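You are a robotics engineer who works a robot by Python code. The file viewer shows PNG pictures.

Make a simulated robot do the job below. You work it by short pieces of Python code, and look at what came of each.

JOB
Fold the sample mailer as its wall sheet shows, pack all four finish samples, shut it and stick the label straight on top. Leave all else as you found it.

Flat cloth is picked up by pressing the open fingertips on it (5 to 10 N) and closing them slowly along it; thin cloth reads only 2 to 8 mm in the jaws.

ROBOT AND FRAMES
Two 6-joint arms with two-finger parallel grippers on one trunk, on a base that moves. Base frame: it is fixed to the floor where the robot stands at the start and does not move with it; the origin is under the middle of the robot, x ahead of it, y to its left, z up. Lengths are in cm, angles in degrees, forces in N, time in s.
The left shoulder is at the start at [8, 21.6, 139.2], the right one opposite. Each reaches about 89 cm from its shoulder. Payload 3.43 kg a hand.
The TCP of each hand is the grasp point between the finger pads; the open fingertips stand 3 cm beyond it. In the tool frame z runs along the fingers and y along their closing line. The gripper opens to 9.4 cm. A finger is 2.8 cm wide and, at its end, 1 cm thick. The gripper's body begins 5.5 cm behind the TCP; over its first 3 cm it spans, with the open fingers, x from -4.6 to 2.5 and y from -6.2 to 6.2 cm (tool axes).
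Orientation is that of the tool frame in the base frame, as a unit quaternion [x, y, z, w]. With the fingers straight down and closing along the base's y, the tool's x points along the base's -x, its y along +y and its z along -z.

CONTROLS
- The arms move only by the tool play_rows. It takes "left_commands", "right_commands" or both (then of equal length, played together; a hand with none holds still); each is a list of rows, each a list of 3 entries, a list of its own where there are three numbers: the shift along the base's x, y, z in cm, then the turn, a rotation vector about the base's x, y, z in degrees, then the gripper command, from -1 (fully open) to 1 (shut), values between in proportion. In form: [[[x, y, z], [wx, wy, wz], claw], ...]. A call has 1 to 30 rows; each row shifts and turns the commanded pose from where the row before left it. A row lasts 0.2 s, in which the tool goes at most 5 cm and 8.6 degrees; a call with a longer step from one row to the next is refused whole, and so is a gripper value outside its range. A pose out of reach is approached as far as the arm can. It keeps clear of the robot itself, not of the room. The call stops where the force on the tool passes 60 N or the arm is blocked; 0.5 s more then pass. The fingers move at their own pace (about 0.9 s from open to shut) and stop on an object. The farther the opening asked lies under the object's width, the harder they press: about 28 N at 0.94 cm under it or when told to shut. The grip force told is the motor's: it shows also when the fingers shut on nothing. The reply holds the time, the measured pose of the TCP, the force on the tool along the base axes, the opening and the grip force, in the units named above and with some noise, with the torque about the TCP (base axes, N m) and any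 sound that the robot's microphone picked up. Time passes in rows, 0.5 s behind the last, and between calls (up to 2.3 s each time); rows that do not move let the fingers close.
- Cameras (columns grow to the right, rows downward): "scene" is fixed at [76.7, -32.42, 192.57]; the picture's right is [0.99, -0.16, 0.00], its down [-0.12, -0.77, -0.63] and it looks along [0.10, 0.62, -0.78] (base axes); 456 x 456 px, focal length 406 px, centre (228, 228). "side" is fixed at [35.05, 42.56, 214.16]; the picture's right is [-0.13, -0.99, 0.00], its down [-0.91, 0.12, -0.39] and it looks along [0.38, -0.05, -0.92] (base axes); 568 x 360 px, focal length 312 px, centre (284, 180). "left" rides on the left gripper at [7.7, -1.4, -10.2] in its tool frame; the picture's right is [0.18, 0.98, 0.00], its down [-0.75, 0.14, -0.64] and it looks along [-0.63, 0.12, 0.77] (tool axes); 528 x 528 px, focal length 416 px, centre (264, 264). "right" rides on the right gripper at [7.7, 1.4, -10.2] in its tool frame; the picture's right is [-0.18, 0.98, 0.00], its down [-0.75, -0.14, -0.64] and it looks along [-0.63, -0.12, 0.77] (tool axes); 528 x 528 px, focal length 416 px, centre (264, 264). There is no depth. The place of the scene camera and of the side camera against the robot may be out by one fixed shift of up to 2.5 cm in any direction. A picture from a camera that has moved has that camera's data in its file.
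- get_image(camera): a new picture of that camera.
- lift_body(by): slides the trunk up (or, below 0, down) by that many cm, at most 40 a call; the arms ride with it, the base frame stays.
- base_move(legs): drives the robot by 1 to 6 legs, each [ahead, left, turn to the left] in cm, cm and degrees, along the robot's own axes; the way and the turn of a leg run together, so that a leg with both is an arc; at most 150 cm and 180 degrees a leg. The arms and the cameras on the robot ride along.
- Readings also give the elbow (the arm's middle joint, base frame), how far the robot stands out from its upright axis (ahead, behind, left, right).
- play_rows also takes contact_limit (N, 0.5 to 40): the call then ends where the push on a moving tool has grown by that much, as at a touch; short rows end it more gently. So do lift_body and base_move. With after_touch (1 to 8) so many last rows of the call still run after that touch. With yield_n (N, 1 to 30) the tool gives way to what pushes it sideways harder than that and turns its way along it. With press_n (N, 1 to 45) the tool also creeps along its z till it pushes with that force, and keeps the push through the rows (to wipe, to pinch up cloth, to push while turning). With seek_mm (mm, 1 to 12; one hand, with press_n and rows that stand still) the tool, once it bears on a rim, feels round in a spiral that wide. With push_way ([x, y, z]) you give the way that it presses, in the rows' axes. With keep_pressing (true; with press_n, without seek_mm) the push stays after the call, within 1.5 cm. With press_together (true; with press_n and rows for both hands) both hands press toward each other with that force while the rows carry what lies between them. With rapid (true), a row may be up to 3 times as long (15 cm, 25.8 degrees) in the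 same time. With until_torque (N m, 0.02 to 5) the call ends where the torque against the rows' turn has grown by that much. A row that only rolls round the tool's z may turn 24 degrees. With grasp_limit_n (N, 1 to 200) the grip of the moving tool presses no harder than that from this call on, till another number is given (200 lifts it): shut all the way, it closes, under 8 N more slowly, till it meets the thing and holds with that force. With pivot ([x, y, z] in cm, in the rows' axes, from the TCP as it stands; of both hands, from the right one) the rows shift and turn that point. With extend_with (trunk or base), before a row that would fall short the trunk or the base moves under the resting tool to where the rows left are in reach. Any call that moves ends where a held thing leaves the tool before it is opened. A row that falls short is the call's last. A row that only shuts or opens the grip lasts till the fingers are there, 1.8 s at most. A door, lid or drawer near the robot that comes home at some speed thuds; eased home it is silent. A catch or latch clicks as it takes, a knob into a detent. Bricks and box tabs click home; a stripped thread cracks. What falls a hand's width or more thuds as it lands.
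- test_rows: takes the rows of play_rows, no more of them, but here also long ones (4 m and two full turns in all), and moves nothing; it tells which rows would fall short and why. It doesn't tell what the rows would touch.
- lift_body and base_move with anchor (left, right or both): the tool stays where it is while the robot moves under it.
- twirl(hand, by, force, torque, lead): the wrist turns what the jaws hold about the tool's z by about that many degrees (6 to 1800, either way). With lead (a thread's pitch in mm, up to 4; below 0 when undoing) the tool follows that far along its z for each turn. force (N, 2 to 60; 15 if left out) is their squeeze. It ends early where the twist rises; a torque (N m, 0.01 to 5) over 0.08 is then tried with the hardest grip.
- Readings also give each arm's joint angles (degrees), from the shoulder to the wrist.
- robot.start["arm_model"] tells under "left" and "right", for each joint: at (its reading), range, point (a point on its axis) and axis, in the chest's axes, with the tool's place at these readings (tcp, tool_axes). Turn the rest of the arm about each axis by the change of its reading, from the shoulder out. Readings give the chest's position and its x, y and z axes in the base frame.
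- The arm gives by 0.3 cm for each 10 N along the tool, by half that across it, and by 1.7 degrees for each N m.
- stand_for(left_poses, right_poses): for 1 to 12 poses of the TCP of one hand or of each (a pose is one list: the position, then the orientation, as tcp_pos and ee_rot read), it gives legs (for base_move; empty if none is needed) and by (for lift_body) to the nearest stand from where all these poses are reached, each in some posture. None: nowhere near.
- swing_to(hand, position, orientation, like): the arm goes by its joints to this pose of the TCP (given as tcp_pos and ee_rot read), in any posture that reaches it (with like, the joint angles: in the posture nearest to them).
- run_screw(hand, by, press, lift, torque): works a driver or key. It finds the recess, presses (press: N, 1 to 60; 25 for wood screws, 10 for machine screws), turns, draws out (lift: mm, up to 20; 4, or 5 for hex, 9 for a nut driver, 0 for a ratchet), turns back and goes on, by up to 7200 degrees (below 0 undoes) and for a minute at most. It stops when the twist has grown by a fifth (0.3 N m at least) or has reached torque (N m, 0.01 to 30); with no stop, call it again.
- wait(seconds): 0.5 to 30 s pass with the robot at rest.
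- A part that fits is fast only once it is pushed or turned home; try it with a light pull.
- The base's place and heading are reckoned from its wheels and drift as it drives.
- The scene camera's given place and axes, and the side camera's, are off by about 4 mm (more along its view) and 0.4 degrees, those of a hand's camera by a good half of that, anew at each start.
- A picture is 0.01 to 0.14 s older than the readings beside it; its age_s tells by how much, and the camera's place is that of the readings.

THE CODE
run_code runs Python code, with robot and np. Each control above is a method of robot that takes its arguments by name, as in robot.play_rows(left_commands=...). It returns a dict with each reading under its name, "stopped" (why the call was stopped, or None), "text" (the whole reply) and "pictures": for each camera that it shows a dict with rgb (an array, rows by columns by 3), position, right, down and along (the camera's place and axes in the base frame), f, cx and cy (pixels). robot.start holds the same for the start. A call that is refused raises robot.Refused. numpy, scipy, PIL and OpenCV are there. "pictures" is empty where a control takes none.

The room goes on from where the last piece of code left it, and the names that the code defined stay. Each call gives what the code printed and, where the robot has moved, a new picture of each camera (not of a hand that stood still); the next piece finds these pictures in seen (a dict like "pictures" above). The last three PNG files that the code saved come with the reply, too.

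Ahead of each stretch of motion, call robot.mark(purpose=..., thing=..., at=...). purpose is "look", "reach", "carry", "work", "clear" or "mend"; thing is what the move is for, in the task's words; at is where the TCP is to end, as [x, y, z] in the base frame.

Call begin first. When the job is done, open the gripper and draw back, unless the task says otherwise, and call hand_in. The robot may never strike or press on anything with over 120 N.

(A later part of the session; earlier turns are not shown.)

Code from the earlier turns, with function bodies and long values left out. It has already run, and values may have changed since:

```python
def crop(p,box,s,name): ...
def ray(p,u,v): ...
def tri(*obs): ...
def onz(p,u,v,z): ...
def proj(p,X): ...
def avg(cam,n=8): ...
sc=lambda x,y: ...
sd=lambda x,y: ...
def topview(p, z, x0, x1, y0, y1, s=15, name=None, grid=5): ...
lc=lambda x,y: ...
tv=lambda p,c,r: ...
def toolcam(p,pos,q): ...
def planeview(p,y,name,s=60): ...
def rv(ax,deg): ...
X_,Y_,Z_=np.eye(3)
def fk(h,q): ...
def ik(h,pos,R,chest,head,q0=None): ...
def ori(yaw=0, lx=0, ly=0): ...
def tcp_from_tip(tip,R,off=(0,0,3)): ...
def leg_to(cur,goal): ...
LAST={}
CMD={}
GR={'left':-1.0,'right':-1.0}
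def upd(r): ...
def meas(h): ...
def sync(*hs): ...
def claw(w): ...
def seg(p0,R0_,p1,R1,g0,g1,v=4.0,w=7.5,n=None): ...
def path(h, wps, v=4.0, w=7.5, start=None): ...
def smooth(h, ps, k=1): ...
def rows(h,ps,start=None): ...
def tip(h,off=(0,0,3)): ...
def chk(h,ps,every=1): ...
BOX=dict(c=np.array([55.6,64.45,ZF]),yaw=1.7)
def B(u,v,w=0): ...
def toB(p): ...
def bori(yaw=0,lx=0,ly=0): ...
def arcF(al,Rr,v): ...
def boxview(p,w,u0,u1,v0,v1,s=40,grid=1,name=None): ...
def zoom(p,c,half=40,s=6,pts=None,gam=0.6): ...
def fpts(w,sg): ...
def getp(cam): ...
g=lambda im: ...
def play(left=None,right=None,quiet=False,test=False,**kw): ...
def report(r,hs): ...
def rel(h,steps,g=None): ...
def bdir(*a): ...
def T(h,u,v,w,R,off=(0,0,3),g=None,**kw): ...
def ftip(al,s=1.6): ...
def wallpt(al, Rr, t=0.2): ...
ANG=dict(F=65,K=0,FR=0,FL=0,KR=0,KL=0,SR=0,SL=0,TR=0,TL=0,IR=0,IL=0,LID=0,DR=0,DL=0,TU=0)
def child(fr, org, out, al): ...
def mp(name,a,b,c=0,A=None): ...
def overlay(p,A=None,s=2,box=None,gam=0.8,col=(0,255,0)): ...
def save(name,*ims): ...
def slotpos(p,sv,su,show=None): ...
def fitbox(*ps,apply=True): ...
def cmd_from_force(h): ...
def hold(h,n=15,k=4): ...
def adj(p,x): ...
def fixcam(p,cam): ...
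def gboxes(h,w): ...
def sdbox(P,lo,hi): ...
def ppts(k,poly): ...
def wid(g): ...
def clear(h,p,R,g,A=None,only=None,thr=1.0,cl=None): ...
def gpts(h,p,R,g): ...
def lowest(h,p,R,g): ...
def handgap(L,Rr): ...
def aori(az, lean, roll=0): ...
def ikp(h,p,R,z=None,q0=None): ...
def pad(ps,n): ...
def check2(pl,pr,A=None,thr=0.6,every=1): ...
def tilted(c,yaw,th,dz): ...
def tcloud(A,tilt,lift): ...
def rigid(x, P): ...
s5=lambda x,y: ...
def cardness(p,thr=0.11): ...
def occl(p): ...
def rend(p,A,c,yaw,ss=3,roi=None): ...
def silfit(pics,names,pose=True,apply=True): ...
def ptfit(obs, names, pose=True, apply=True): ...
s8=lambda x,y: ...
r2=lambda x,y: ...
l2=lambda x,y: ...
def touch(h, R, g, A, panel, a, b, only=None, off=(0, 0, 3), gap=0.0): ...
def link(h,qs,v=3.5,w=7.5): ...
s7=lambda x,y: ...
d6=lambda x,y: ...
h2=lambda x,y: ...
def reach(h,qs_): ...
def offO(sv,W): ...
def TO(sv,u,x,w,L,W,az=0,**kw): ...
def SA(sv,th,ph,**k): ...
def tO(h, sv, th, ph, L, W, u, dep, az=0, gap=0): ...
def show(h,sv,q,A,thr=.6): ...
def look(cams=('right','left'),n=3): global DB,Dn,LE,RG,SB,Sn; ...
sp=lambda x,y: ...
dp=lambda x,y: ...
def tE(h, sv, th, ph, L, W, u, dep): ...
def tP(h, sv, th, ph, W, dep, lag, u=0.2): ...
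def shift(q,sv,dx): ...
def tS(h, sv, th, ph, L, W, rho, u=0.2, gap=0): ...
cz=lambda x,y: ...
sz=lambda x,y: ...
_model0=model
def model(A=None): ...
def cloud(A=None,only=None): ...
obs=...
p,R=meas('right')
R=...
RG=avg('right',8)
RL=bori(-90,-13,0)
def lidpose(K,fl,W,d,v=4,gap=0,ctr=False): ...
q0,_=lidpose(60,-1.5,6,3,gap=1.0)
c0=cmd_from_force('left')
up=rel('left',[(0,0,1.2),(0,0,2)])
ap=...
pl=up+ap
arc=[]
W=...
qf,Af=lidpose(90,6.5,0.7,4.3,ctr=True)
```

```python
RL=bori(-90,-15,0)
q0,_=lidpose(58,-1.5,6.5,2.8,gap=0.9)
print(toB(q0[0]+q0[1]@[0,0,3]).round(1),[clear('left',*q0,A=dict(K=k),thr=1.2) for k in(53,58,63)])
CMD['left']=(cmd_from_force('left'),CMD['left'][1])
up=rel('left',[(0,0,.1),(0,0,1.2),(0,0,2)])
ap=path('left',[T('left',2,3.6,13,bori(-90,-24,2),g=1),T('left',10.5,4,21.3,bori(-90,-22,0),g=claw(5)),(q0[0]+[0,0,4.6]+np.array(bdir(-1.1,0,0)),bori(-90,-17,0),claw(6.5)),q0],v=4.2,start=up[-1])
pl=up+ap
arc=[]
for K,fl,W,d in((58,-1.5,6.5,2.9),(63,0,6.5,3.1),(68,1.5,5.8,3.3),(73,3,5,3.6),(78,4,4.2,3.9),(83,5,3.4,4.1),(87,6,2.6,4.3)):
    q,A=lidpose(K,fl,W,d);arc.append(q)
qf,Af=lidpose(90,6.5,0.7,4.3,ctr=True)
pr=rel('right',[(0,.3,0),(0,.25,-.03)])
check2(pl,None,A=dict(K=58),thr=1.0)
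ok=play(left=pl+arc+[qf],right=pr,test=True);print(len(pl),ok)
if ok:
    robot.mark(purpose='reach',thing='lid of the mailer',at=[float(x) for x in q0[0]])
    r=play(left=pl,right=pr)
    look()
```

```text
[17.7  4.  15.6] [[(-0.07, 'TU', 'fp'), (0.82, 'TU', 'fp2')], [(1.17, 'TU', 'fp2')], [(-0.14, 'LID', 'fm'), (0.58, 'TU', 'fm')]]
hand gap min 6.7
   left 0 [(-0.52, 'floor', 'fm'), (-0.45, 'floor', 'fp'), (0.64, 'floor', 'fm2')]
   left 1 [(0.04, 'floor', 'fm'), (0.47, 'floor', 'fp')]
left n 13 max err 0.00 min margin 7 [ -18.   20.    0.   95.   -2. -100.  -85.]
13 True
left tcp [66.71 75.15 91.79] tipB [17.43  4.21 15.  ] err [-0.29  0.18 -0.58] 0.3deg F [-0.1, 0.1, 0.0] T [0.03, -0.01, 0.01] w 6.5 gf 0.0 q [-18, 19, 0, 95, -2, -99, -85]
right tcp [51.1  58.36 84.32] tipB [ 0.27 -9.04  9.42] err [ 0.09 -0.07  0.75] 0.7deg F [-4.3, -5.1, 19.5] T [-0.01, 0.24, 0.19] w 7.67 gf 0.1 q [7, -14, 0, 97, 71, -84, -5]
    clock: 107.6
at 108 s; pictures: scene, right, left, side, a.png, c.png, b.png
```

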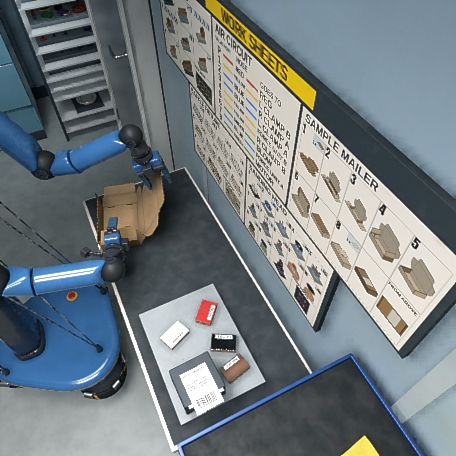

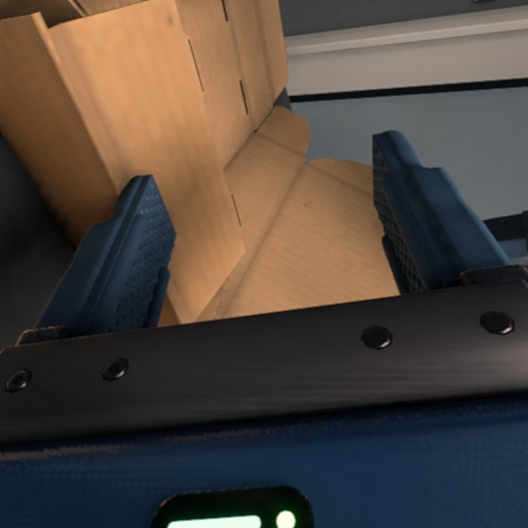

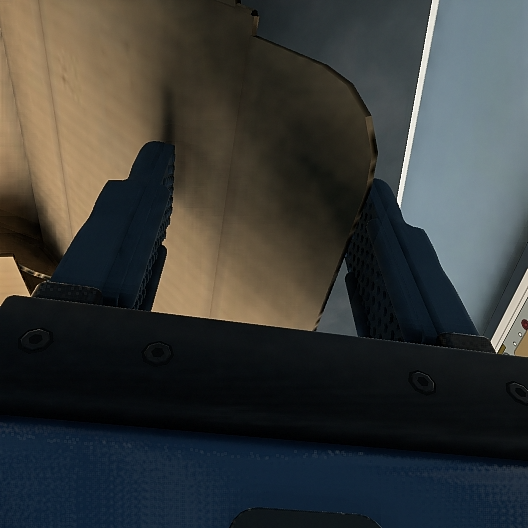

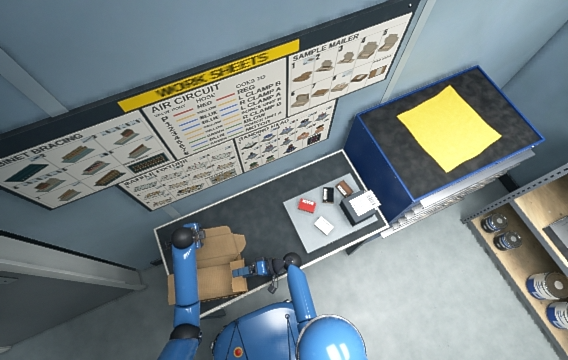

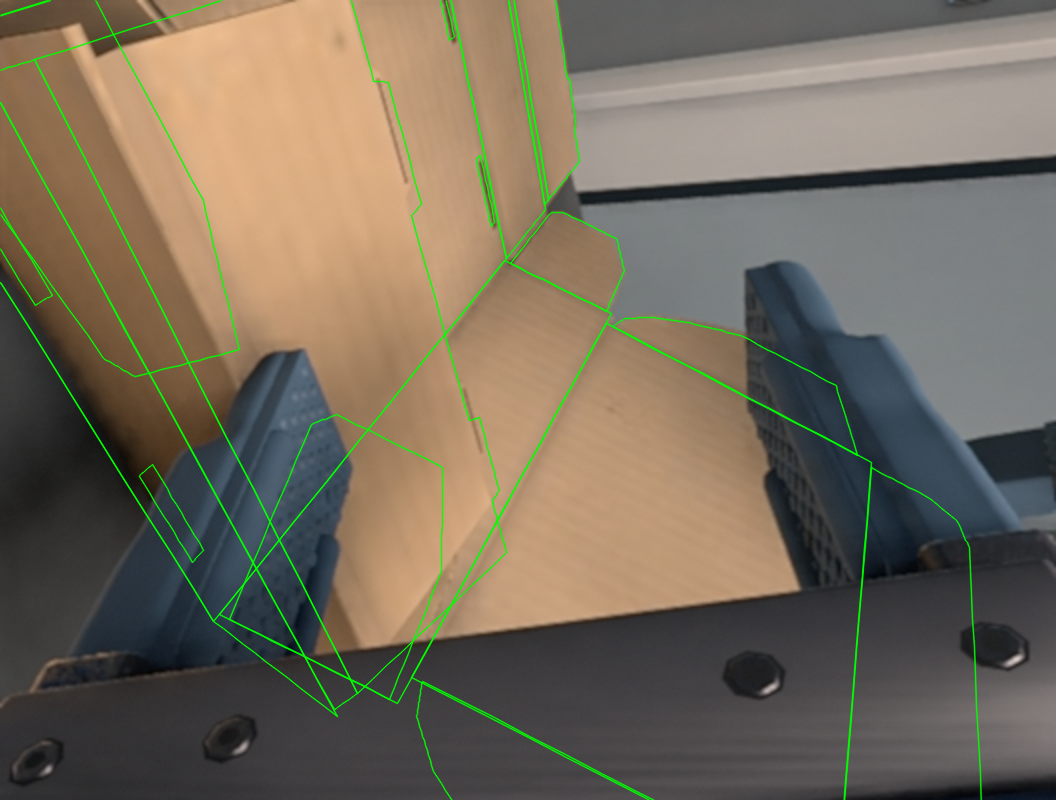

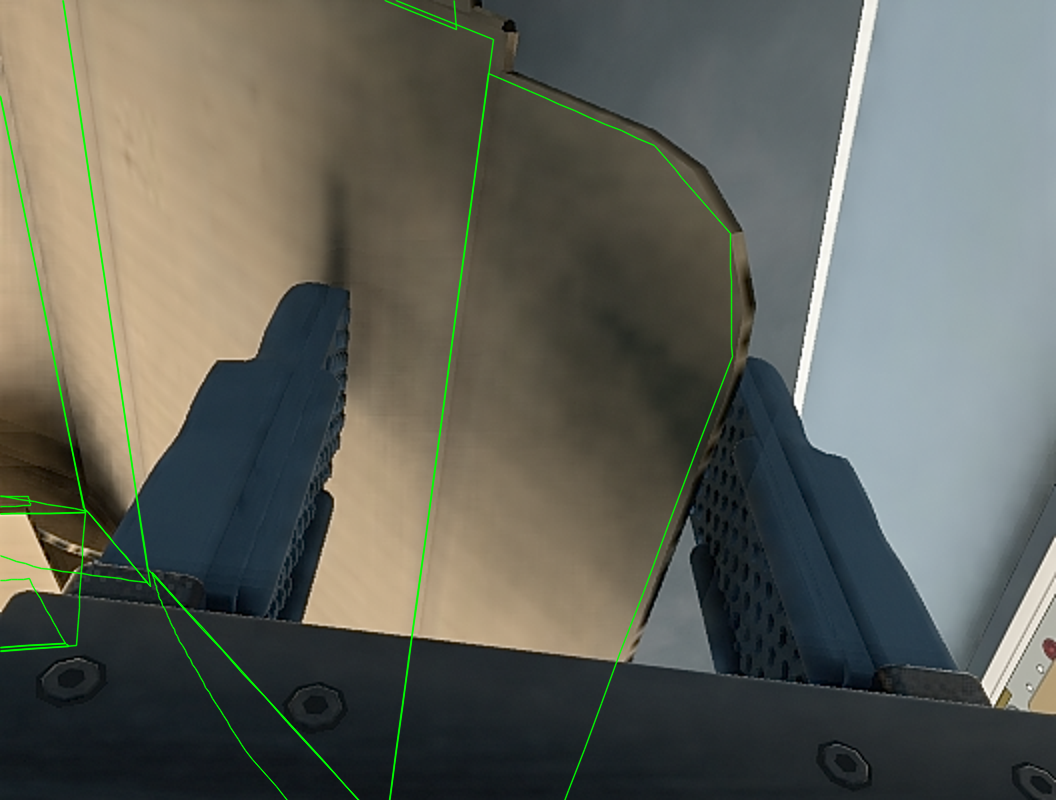

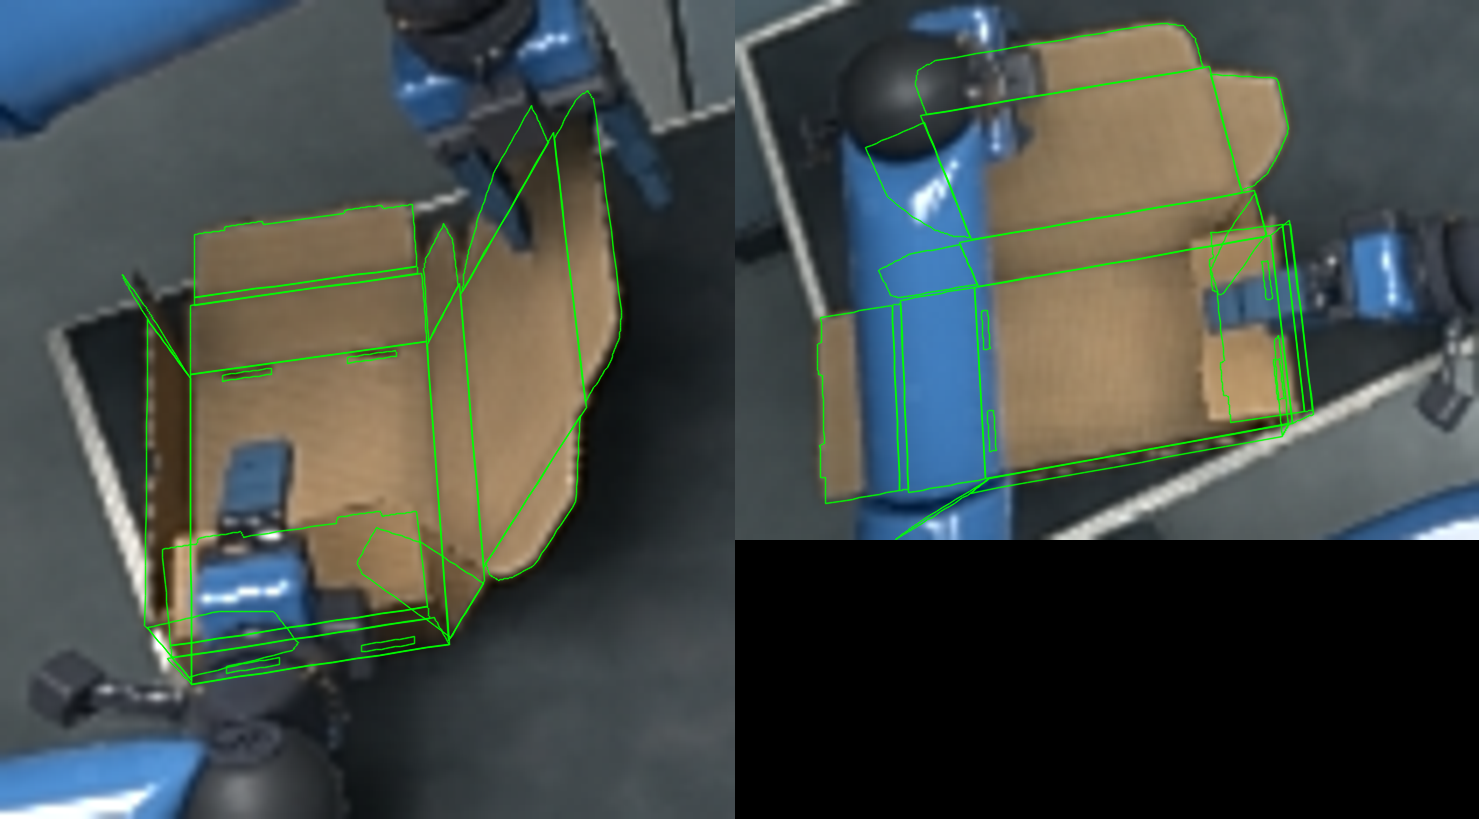

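```python
sync('left')
arc=[]
for K,fl,W,d in((60,-1,6.5,3.3),(64,0,6.3,3.4),(68.5,1.5,5.8,3.5),(73,3,5,3.7),(78,4,4.2,3.9),(83,5,3.4,4.1),(87,6,2.6,4.3)):
    q,A=lidpose(K,fl,W,d,v=4.2);arc.append(q)
qf,Af=lidpose(90,6.5,0.7,4.3,v=4.2,ctr=True)
pl=arc+[(qf[0],qf[1],claw(1.5)),(qf[0],qf[1],1.0)]
robot.mark(purpose='work',thing='lid and back wall of the mailer',at=[float(x) for x in qf[0]])
r=play(left=pl)
ANG.update(Af);ANG.update(KR=90,SR=79)
look()
```

```text
left tcp [54.44 74.56 94.77] tipB [ 5.12  4.15 17.97] err [-0.03 -0.04 -0.15] 0.4deg F [-0.1, -0.1, 0.8] T [-0.17, 0.04, 0.0] w 0.66 gf 27.6 q [-20, 3, 0, 122, -2, -111, -83]
    clock: 110.3
at 110 s; pictures: scene, left, side, a.png, c.png, b.png
```

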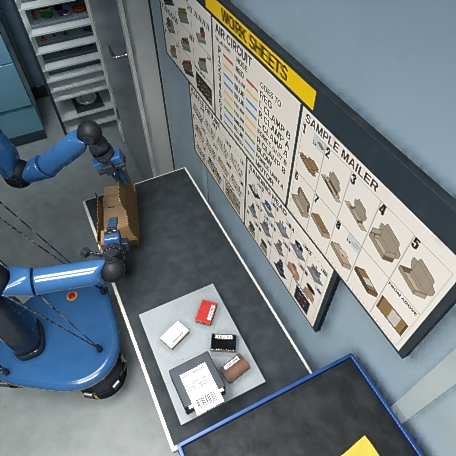

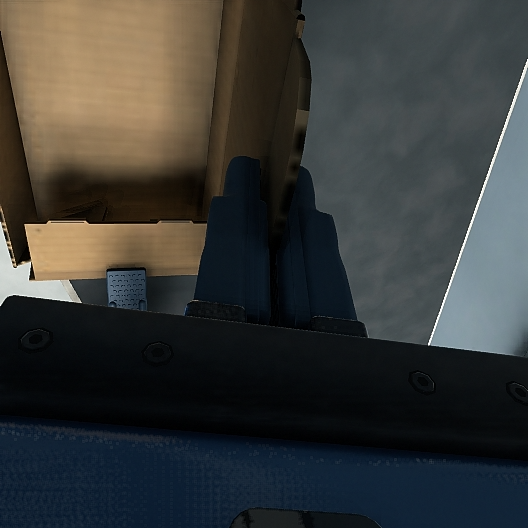

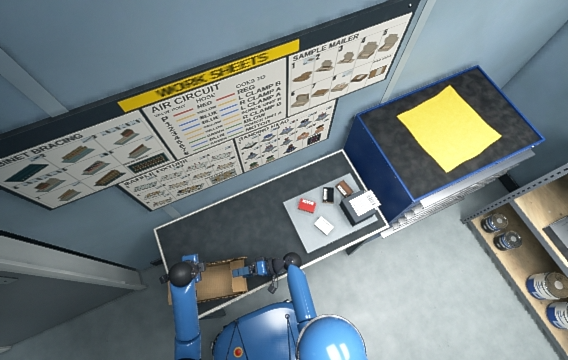

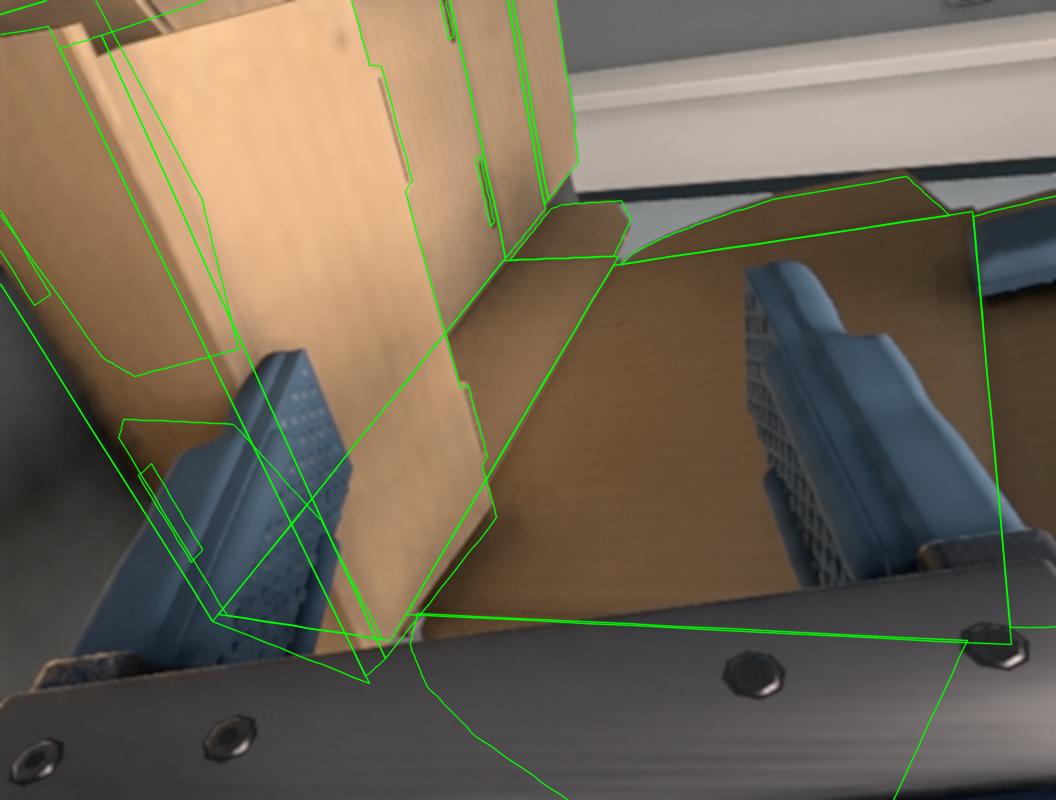

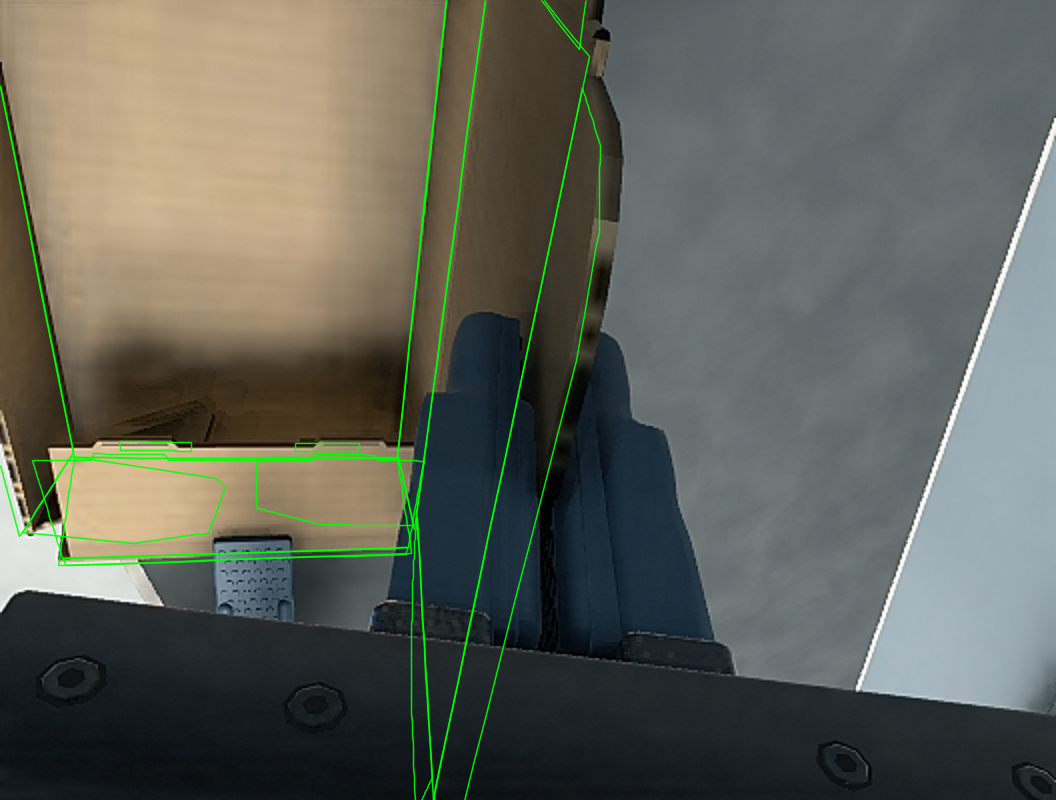

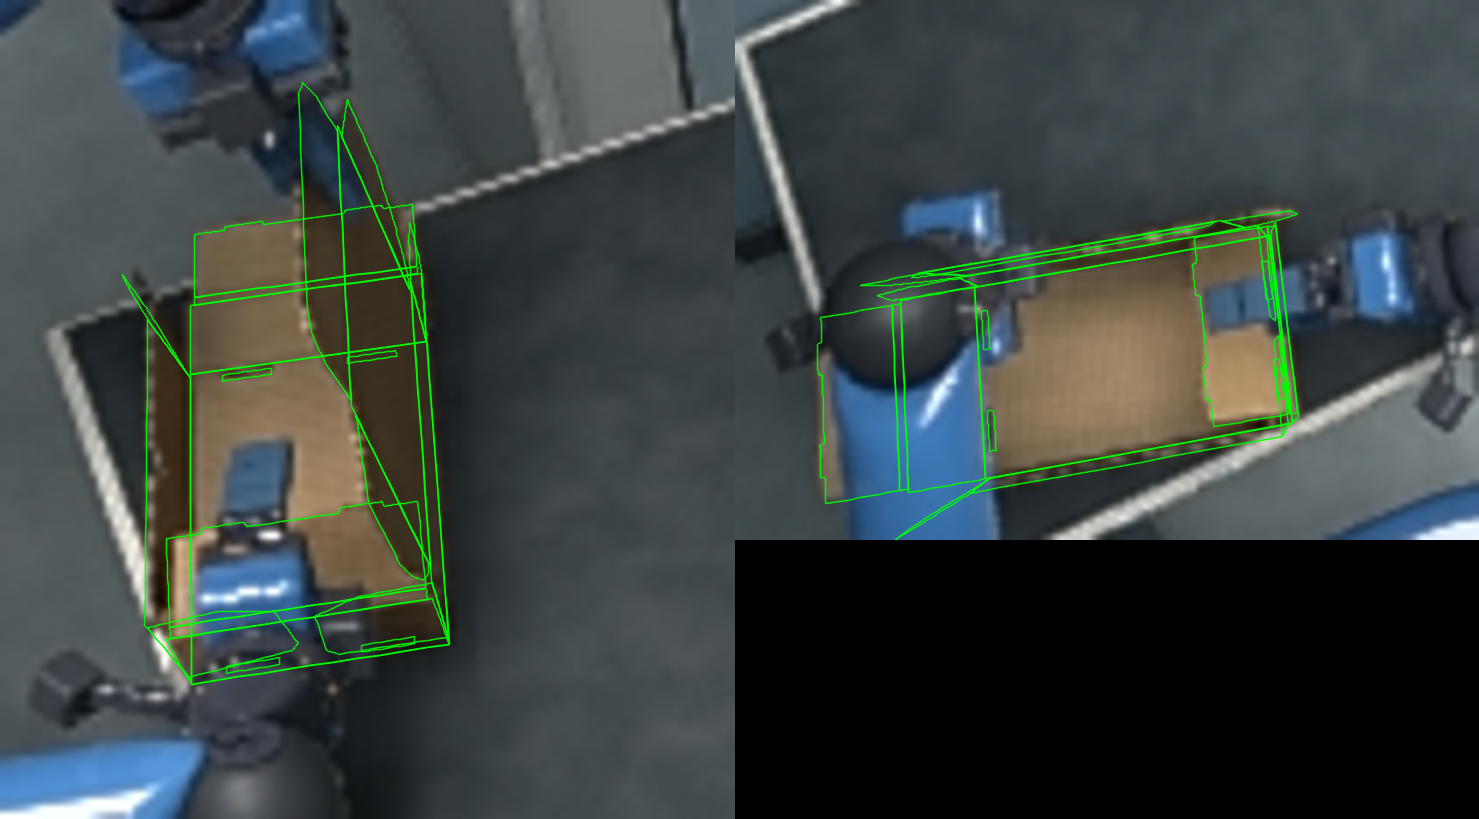

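```python
LE=avg('left',12)
save('a.png',overlay(LE,False,s=5,box=(0,150,230,320),gam=.45))
save('b.png',overlay(LE,dict(FR=112,KR=90,F=80),s=5,box=(0,150,230,320),gam=.45))
```

```text
at 110 s; pictures: a.png, b.png
```

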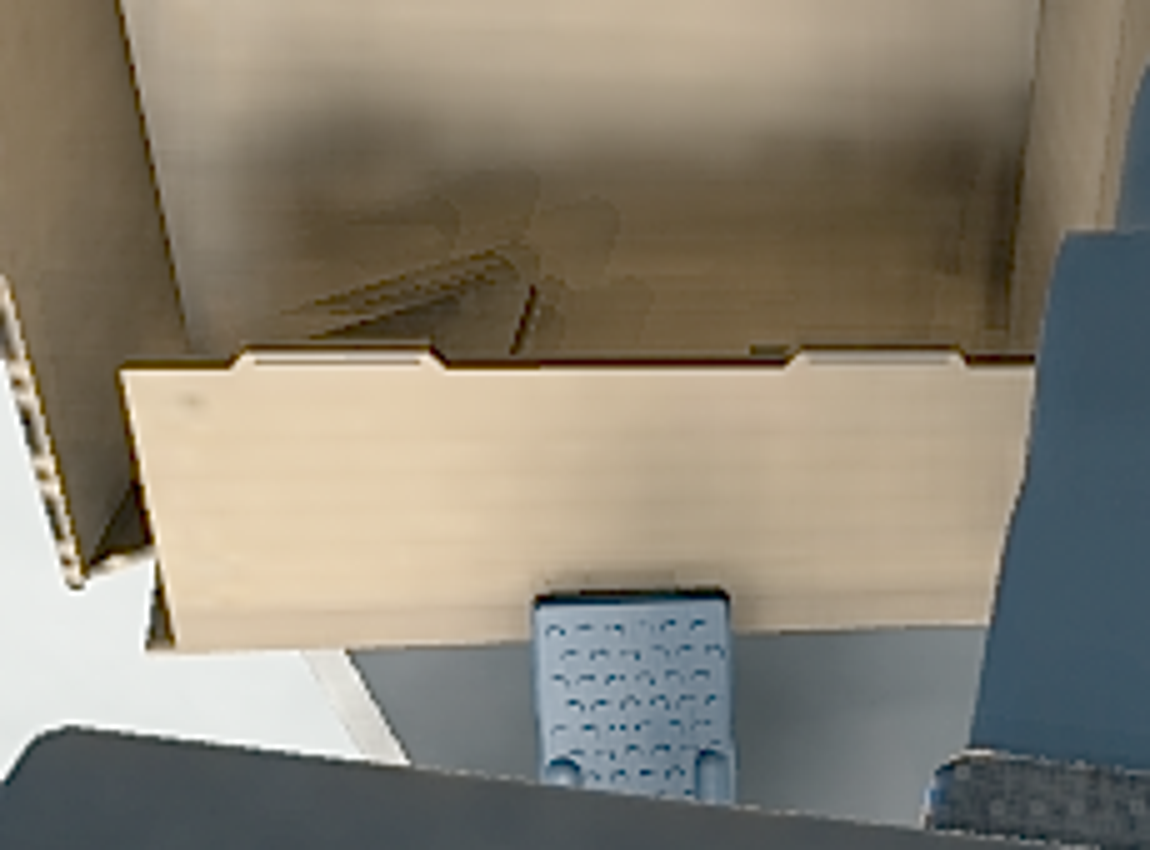

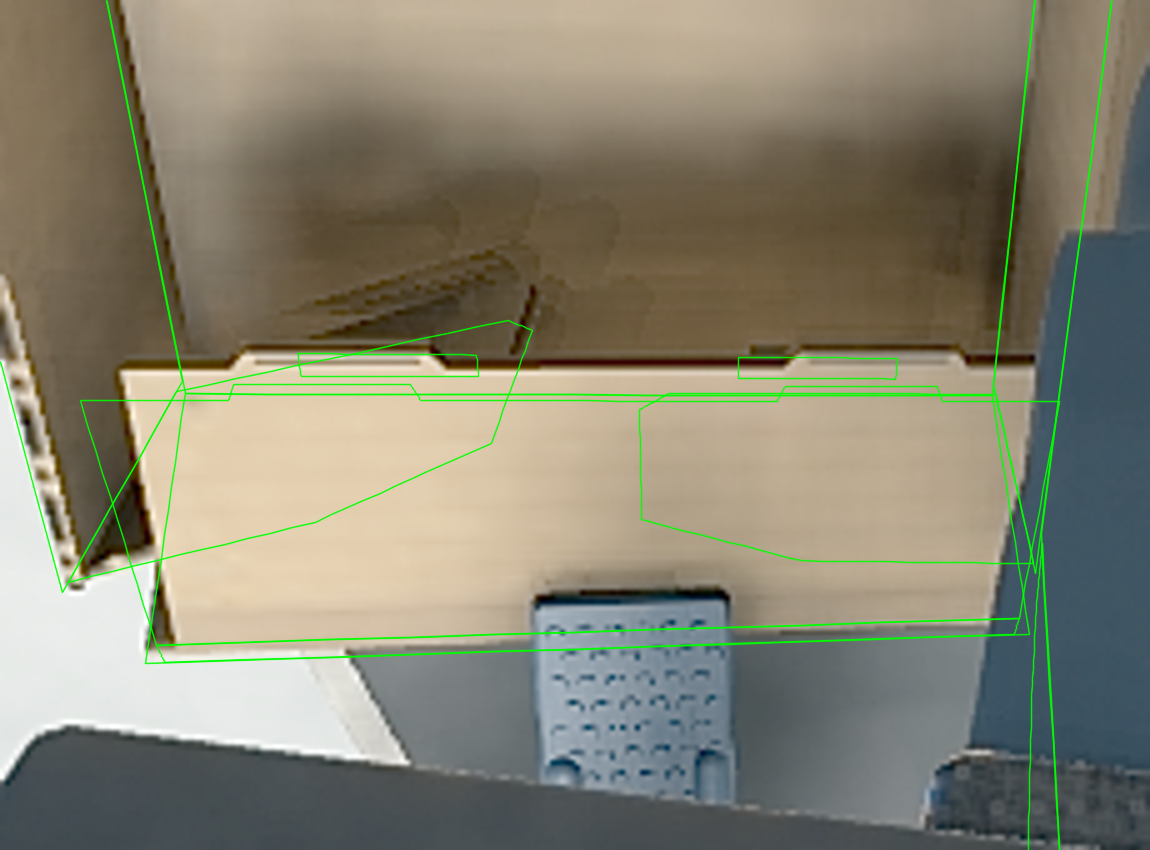

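```python
l5=lambda x,y:(x/5,150+y/5)
RG=avg('right',8)
def tr2(a,b):
    o1,d1=ray(RG,*h2(*a));o2,d2=ray(LE,*l5(*b));t=np.linalg.lstsq(np.c_[d1,-d2],o2-o1,rcond=None)[0];p1=o1+t[0]*d1;p2=o2+t[1]*d2;q=toB(.75*p1+.25*p2)
    return 'u %.2f x %.2f w %.2f miss %.2f'%(q[0],10.75+q[1],q[2],np.linalg.norm(p1-p2))
for nm,a,b in(('ftab f',(378,77),(256,363)),('ftab r',(407,183),(422,363)),('rtab f',(465,390),(808,363)),('rtab r',(482,453),(950,362)),('knee out',(64,30),(148,651)),('strip front',(96,56),(175,643))): print(nm,tr2(a,b))
p,R=meas('right');W=LAST['right_width']
for nm,off in(('O pad edge',(0,-W/2,3)),('O back edge',(0,-W/2-1.05,3))): q=toB(p+R@np.array(off));print(nm,round(q[0],2),round(10.75+q[1],2),round(q[2],2))
print(LAST['right_force'])
save('a.png',overlay(RG,False,s=8,box=(0,0,130,110),gam=.8))
```

```text
ftab f u -4.27 x 5.05 w 5.96 miss 0.05
ftab r u -2.28 x 5.06 w 5.95 miss 0.04
rtab f u 2.71 x 5.10 w 5.94 miss 0.03
rtab r u 4.65 x 5.14 w 5.91 miss 0.08
knee out u -6.46 x -0.79 w 5.12 miss 0.02
strip front u -6.09 x -0.57 w 5.21 miss 0.01
O pad edge 0.27 0.45 5.81
O back edge 0.27 0.1 4.82
[-4.0, -3.7, 19.1]
at 110 s; pictures: a.png
```

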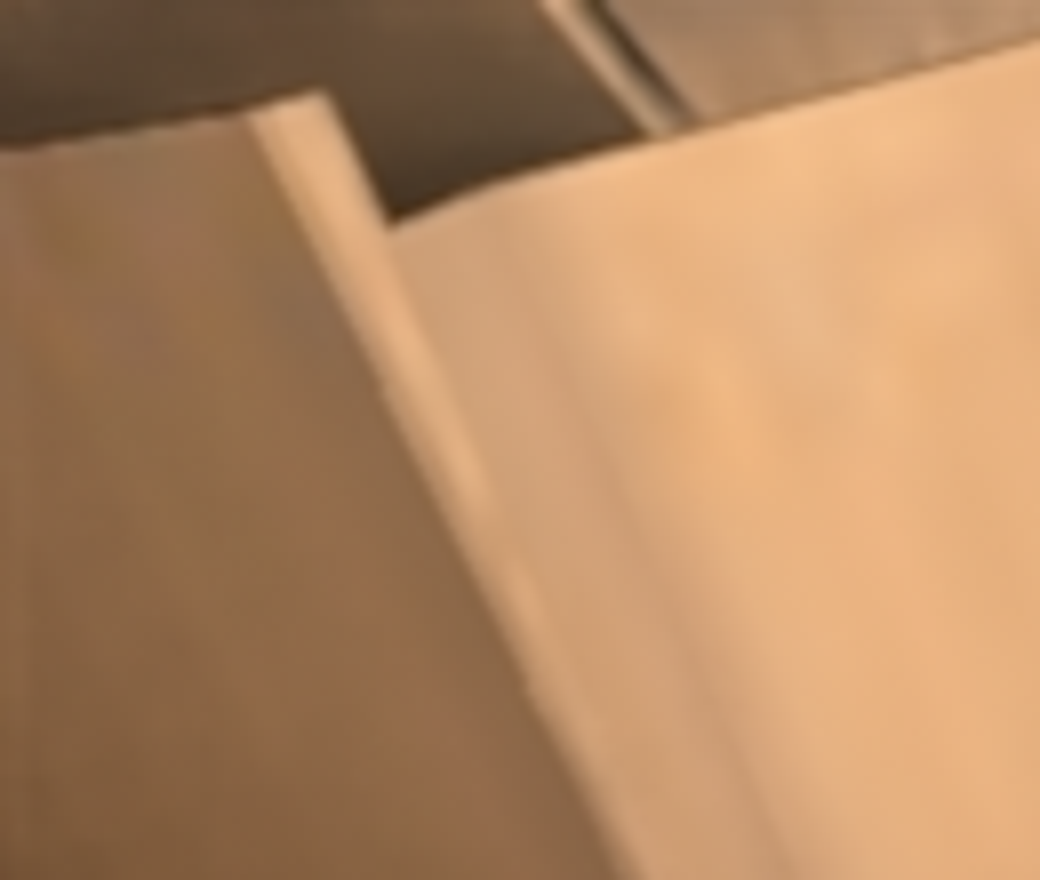

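```python
ANG.update(SR=83,TR=75,IR=14,FR=122,F=81)
def PO(h,sv,u,x,w,L,W,lx=0,fin='O'):
    # pad edge of the outer (O) or inner (I) finger at (u,x,w); hand leans outward by L, toward the back by lx
    R=bori(0,lx,sv*L);off=np.array([0,(sv if fin=='O' else -sv)*W/2,3.0])
    return tcp_from_tip(B(u,sv*(10.75-x),w),R,off),R,claw(W)
def edges(h,sv):
    p,R=meas(h);W=LAST[h+'_width'];o=[]
    for nm,s in(('O',sv),('I',-sv)): q=toB(p+R@np.array([0,s*W/2,3]));o.append('%s u %.2f x %.2f w %.2f'%(nm,q[0],10.75-sv*q[1],q[2]))
    print(' | '.join(o))
pr=[]
for L,x,w,W,lx in((68,.7,6.2,8,0),(63,1.05,6.45,7.4,-1),(57,1.35,6.45,6.7,-2),(51,1.5,6.4,6,-3),(45,1.55,6.35,5.3,-4),(39,1.55,6.3,4.6,-5),(33,1.55,6.25,3.9,-6),(27,1.55,6.22,3.2,-7),(21,1.55,6.2,2.6,-8),(15,1.5,6.1,2.3,-8),(9,1.45,6.0,2.3,-8)):
    pr.append(PO('right',-1,.2,x,w,L,W,lx))
for L,x,w,W in((4,3.7,6.12,2.6),(1,3.7,5.98,3.4),(0,3.7,5.92,4.3),(0,3.7,5.9,5.1),(0,3.7,5.9,5.4)):
    pr.append(PO('right',-1,.2,x,w,L,W,-8,'I'))
check2(None,pr,thr=1.0,every=3)
print(np.round([np.linalg.norm(a[0]) for a in rows('right',pr)],1),np.round([np.linalg.norm(a[1]) for a in rows('right',pr)],1))
print(play(right=pr,test=True))
print(cmd_from_force('right')-CMD['right'][0])
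```

```text
hand gap min 4.2
   right 0 [(-0.25, 'IR', 'fm'), (-0.11, 'TR', 'fm'), (0.34, 'SR', 'fm')]
   right 3 [(-0.09, 'IR', 'fm'), (0.66, 'TR', 'fm'), (0.82, 'DR', 'body')]
   right 6 [(-0.01, 'IR', 'fm'), (0.71, 'TU', 'body'), (0.76, 'TR', 'fm')]
   right 9 [(0.04, 'IR', 'fm'), (0.44, 'IR', 'fp'), (0.68, 'TR', 'fm')]
   right 12 [(-0.31, 'IR', 'fp'), (0.16, 'IR', 'fm'), (0.2, 'TR', 'fm')]
   right 15 [(-0.4, 'IR', 'fp')]
right n 16 max err 0.00 min margin 16 [-34.  -5.   0. 109.  -6. -99.  45.]
[1.4 0.6 0.6 0.5 0.4 0.3 0.3 0.2 0.2 0.2 0.3 0.1 0.3 0.4 0.4 0.1] [2.  5.1 6.1 6.1 6.1 6.1 6.1 6.1 6.1 6.  6.  5.  3.  1.  0.  0. ]
True
[0.15444815 0.1296938  0.41681754]
at 110 s; pictures: scene, side
```

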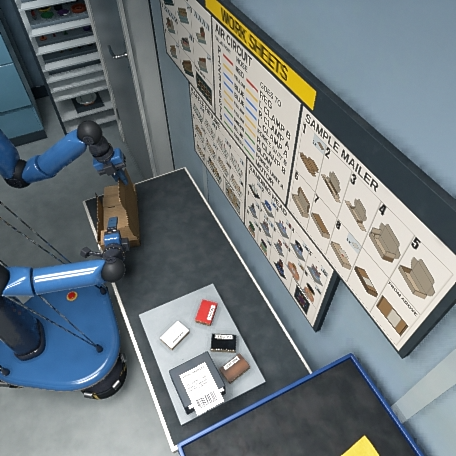

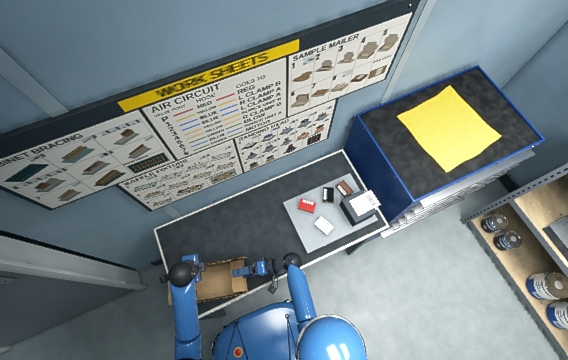

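```python
robot.mark(purpose='work',thing='lid and back wall of the mailer (hold down)',at=[float(x) for x in CMD['left'][0]])
r=hold('left',9,3)
pr=[]
for L,x,w,W,lx in((68,.7,6.2,8,-1),(63,1.05,6.45,7.4,-3),(57,1.35,6.45,6.7,-5),(51,1.5,6.45,6,-7),(45,1.55,6.4,5.3,-8),(39,1.55,6.35,4.6,-8),(33,1.55,6.3,3.9,-8),(27,1.55,6.27,3.2,-8),(21,1.55,6.25,2.6,-8),(15,1.5,6.15,2.3,-8),(9,1.45,6.05,2.3,-8)):
    pr.append(PO('right',-1,.1,x,w,L,W,lx))
for L,x,w,W in((4,3.7,6.17,2.6),(1,3.7,6.03,3.4),(0,3.7,5.97,4.3),(0,3.7,5.95,5.1),(0,3.7,5.95,5.4)):
    pr.append(PO('right',-1,.1,x,w,L,W,-8,'I'))
robot.mark(purpose='work',thing='right inner wall of the mailer',at=[float(x) for x in pr[-1][0]])
r=play(right=pr);edges('right',-1);print(LAST['left_force'])
ANG.update(SR=88,TR=60,IR=25,FR=90)
look();save('c.png',overlay(LE,False,s=5,box=(0,130,230,320),gam=.5))
```

```text
left tcp [54.43 74.56 94.77] tipB [ 5.12  4.15 17.97] err [-0.04 -0.04  0.17] 0.4deg F [-1.5, -0.4, 11.1] T [-0.07, 0.06, 0.02] w 0.66 gf 28.5 q [-20, 3, 0, 122, -2, -111, -83]
    clock: 111.1
right tcp [50.41 60.5  82.96] tipB [ 0.11 -9.69  6.09] err [0.01 0.05 0.14] 0.4deg F [0.0, 0.2, 0.1] T [-0.02, -0.03, 0.01] w 5.37 gf 0.2 q [-35, -5, 0, 110, -6, -100, 46]
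    clock: 115.1
O u 0.09 x -1.63 w 6.08 | I u 0.13 x 3.74 w 6.10
[-1.0, 0.0, 8.6]
at 115 s; pictures: scene, right, side, a.png, b.png, c.png
```

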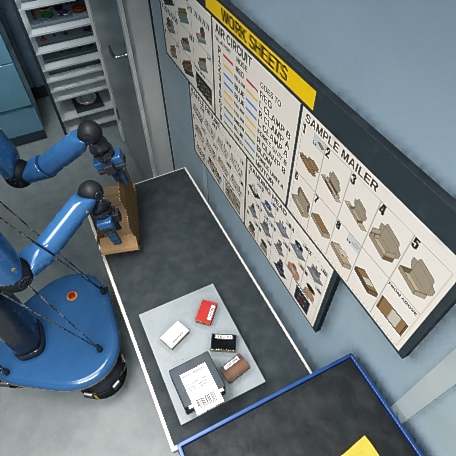

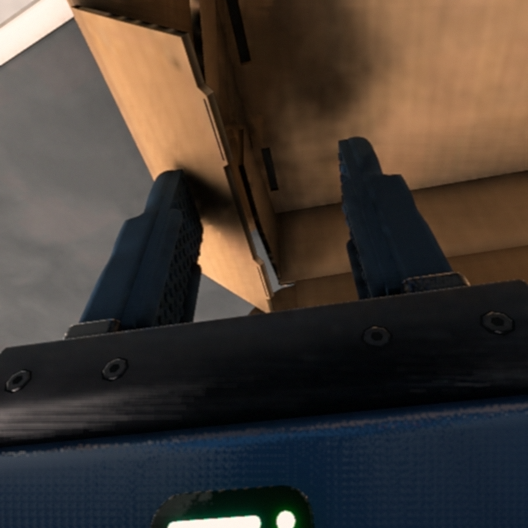

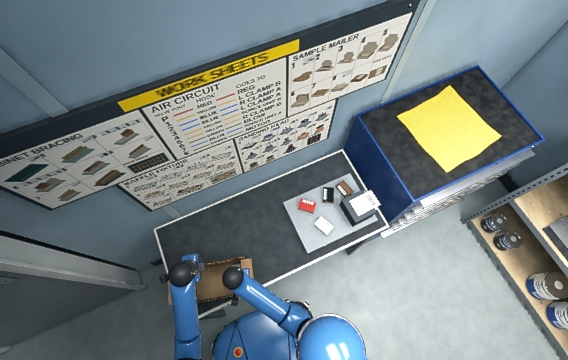

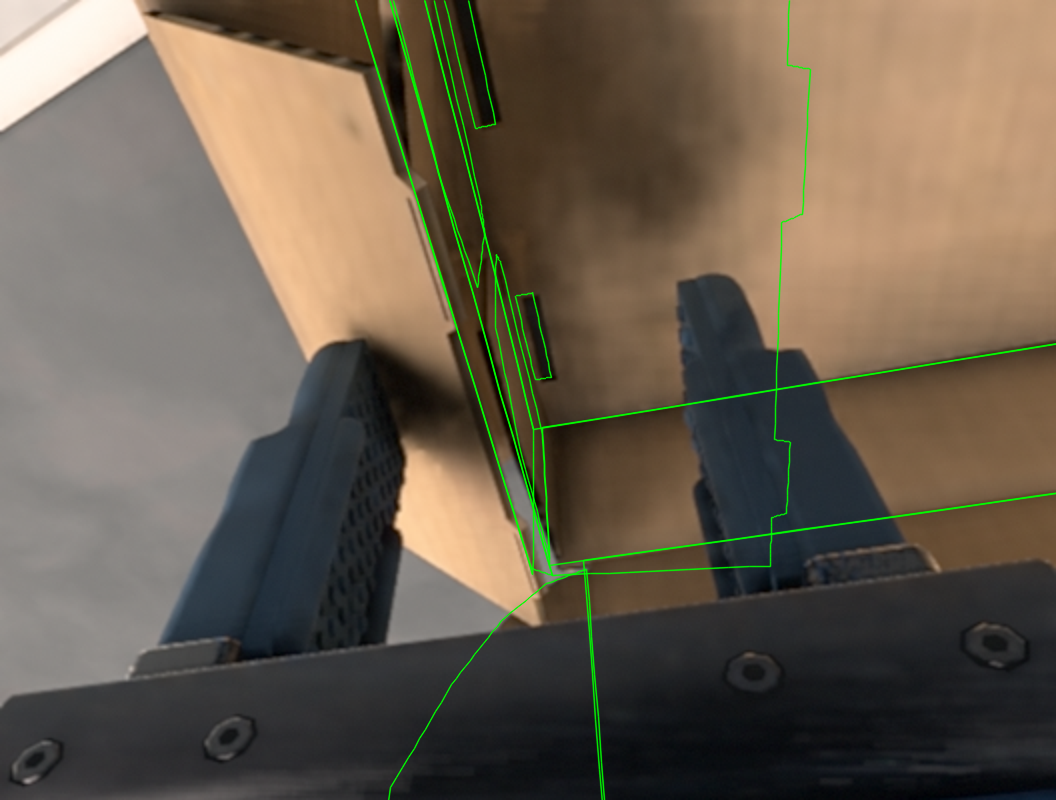

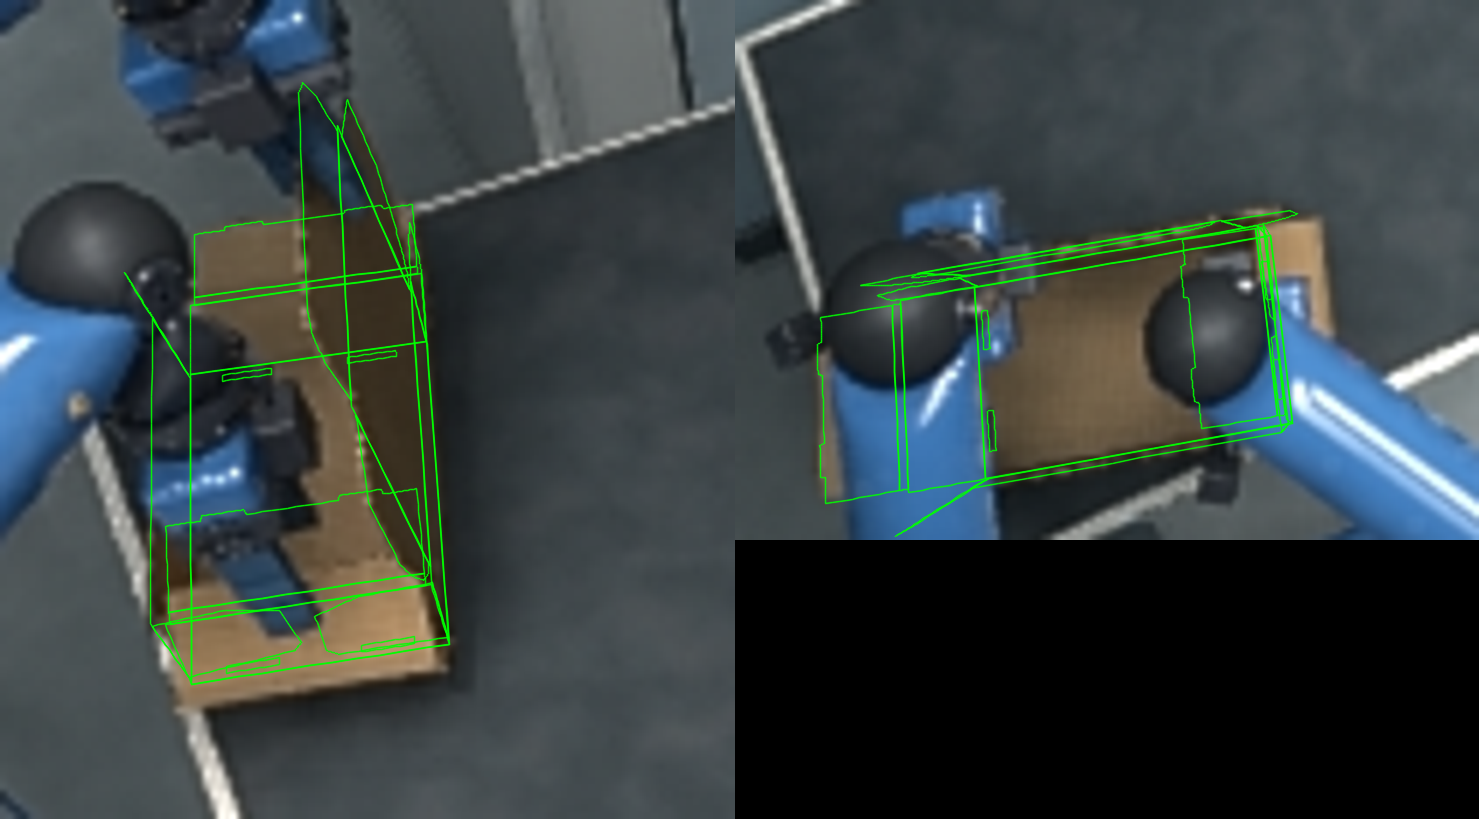

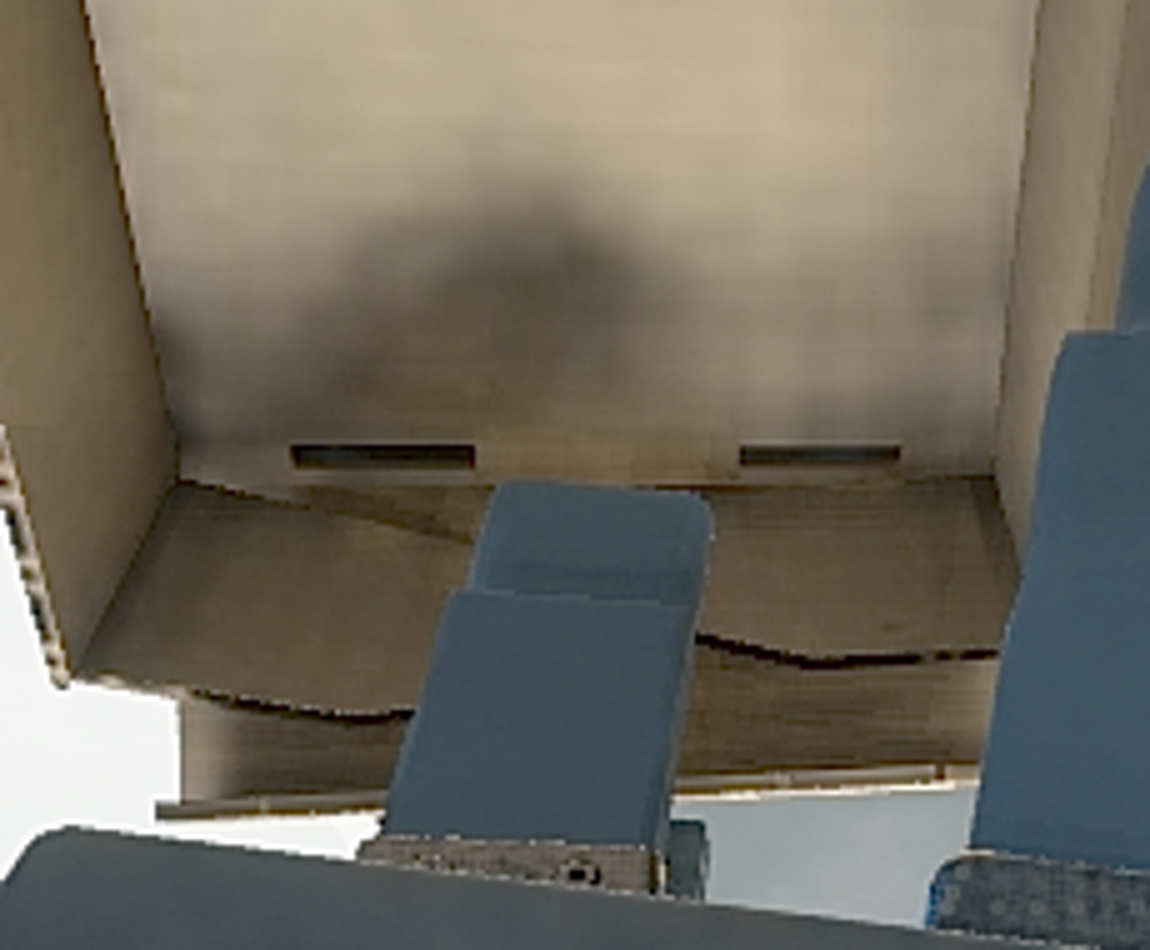

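```python
l5=lambda x,y:(x/5,130+y/5)
def tr3(a,b):
    o1,d1=ray(RG,*h2(*a));o2,d2=ray(LE,*l5(*b));t=np.linalg.lstsq(np.c_[d1,-d2],o2-o1,rcond=None)[0];p1=o1+t[0]*d1;p2=o2+t[1]*d2;q=toB(.75*p1+.25*p2)
    return 'u %.2f x %.2f w %.2f miss %.2f'%(q[0],10.75+q[1],q[2],np.linalg.norm(p1-p2))
print(tr3((368,72),(157,818)))
ANG.update(SR=48,TR=50,IR=35,FR=75,KR=85,F=80)
obs=[(RG,h2(368,72),'IR',(-6.1,5.1,-.125)),(RG,h2(540,625),'IR',(6.1,5.1,-.125)),(RG,h2(148,15),'IR',(-6.1,0,-.125)),(RG,h2(305,360),'IR',(-6,0,-.125),(6,0,-.125)),(LE,l5(157,818),'IR',(-6.1,5.1,-.125)),(LE,l5(900,790),'IR',(-6.1,5.1,-.125),(6,5.1,-.125))]
ptfit(obs,['SR','TR','IR'],pose=False)
RG=avg('right',8)
save('a.png',overlay(RG,s=3,box=(0,0,350,340),gam=.7));save('b.png',overlay(LE,s=5,box=(0,130,230,320),gam=.5));save('c.png',overlay(RG,False,s=8,box=(40,0,200,110),gam=.7))
```

```text
u -5.90 x 0.08 w 7.16 miss 0.15
fit [ 0.  0. -0.] {'SR': 40.2, 'TR': 101.7, 'IR': -3.8} max res 2.3
{'c': array([50.27741653, 70.20403567, 73.9       ]), 'yaw': np.float64(2.5968887759662125)}
at 115 s; pictures: a.png, b.png, c.png
```

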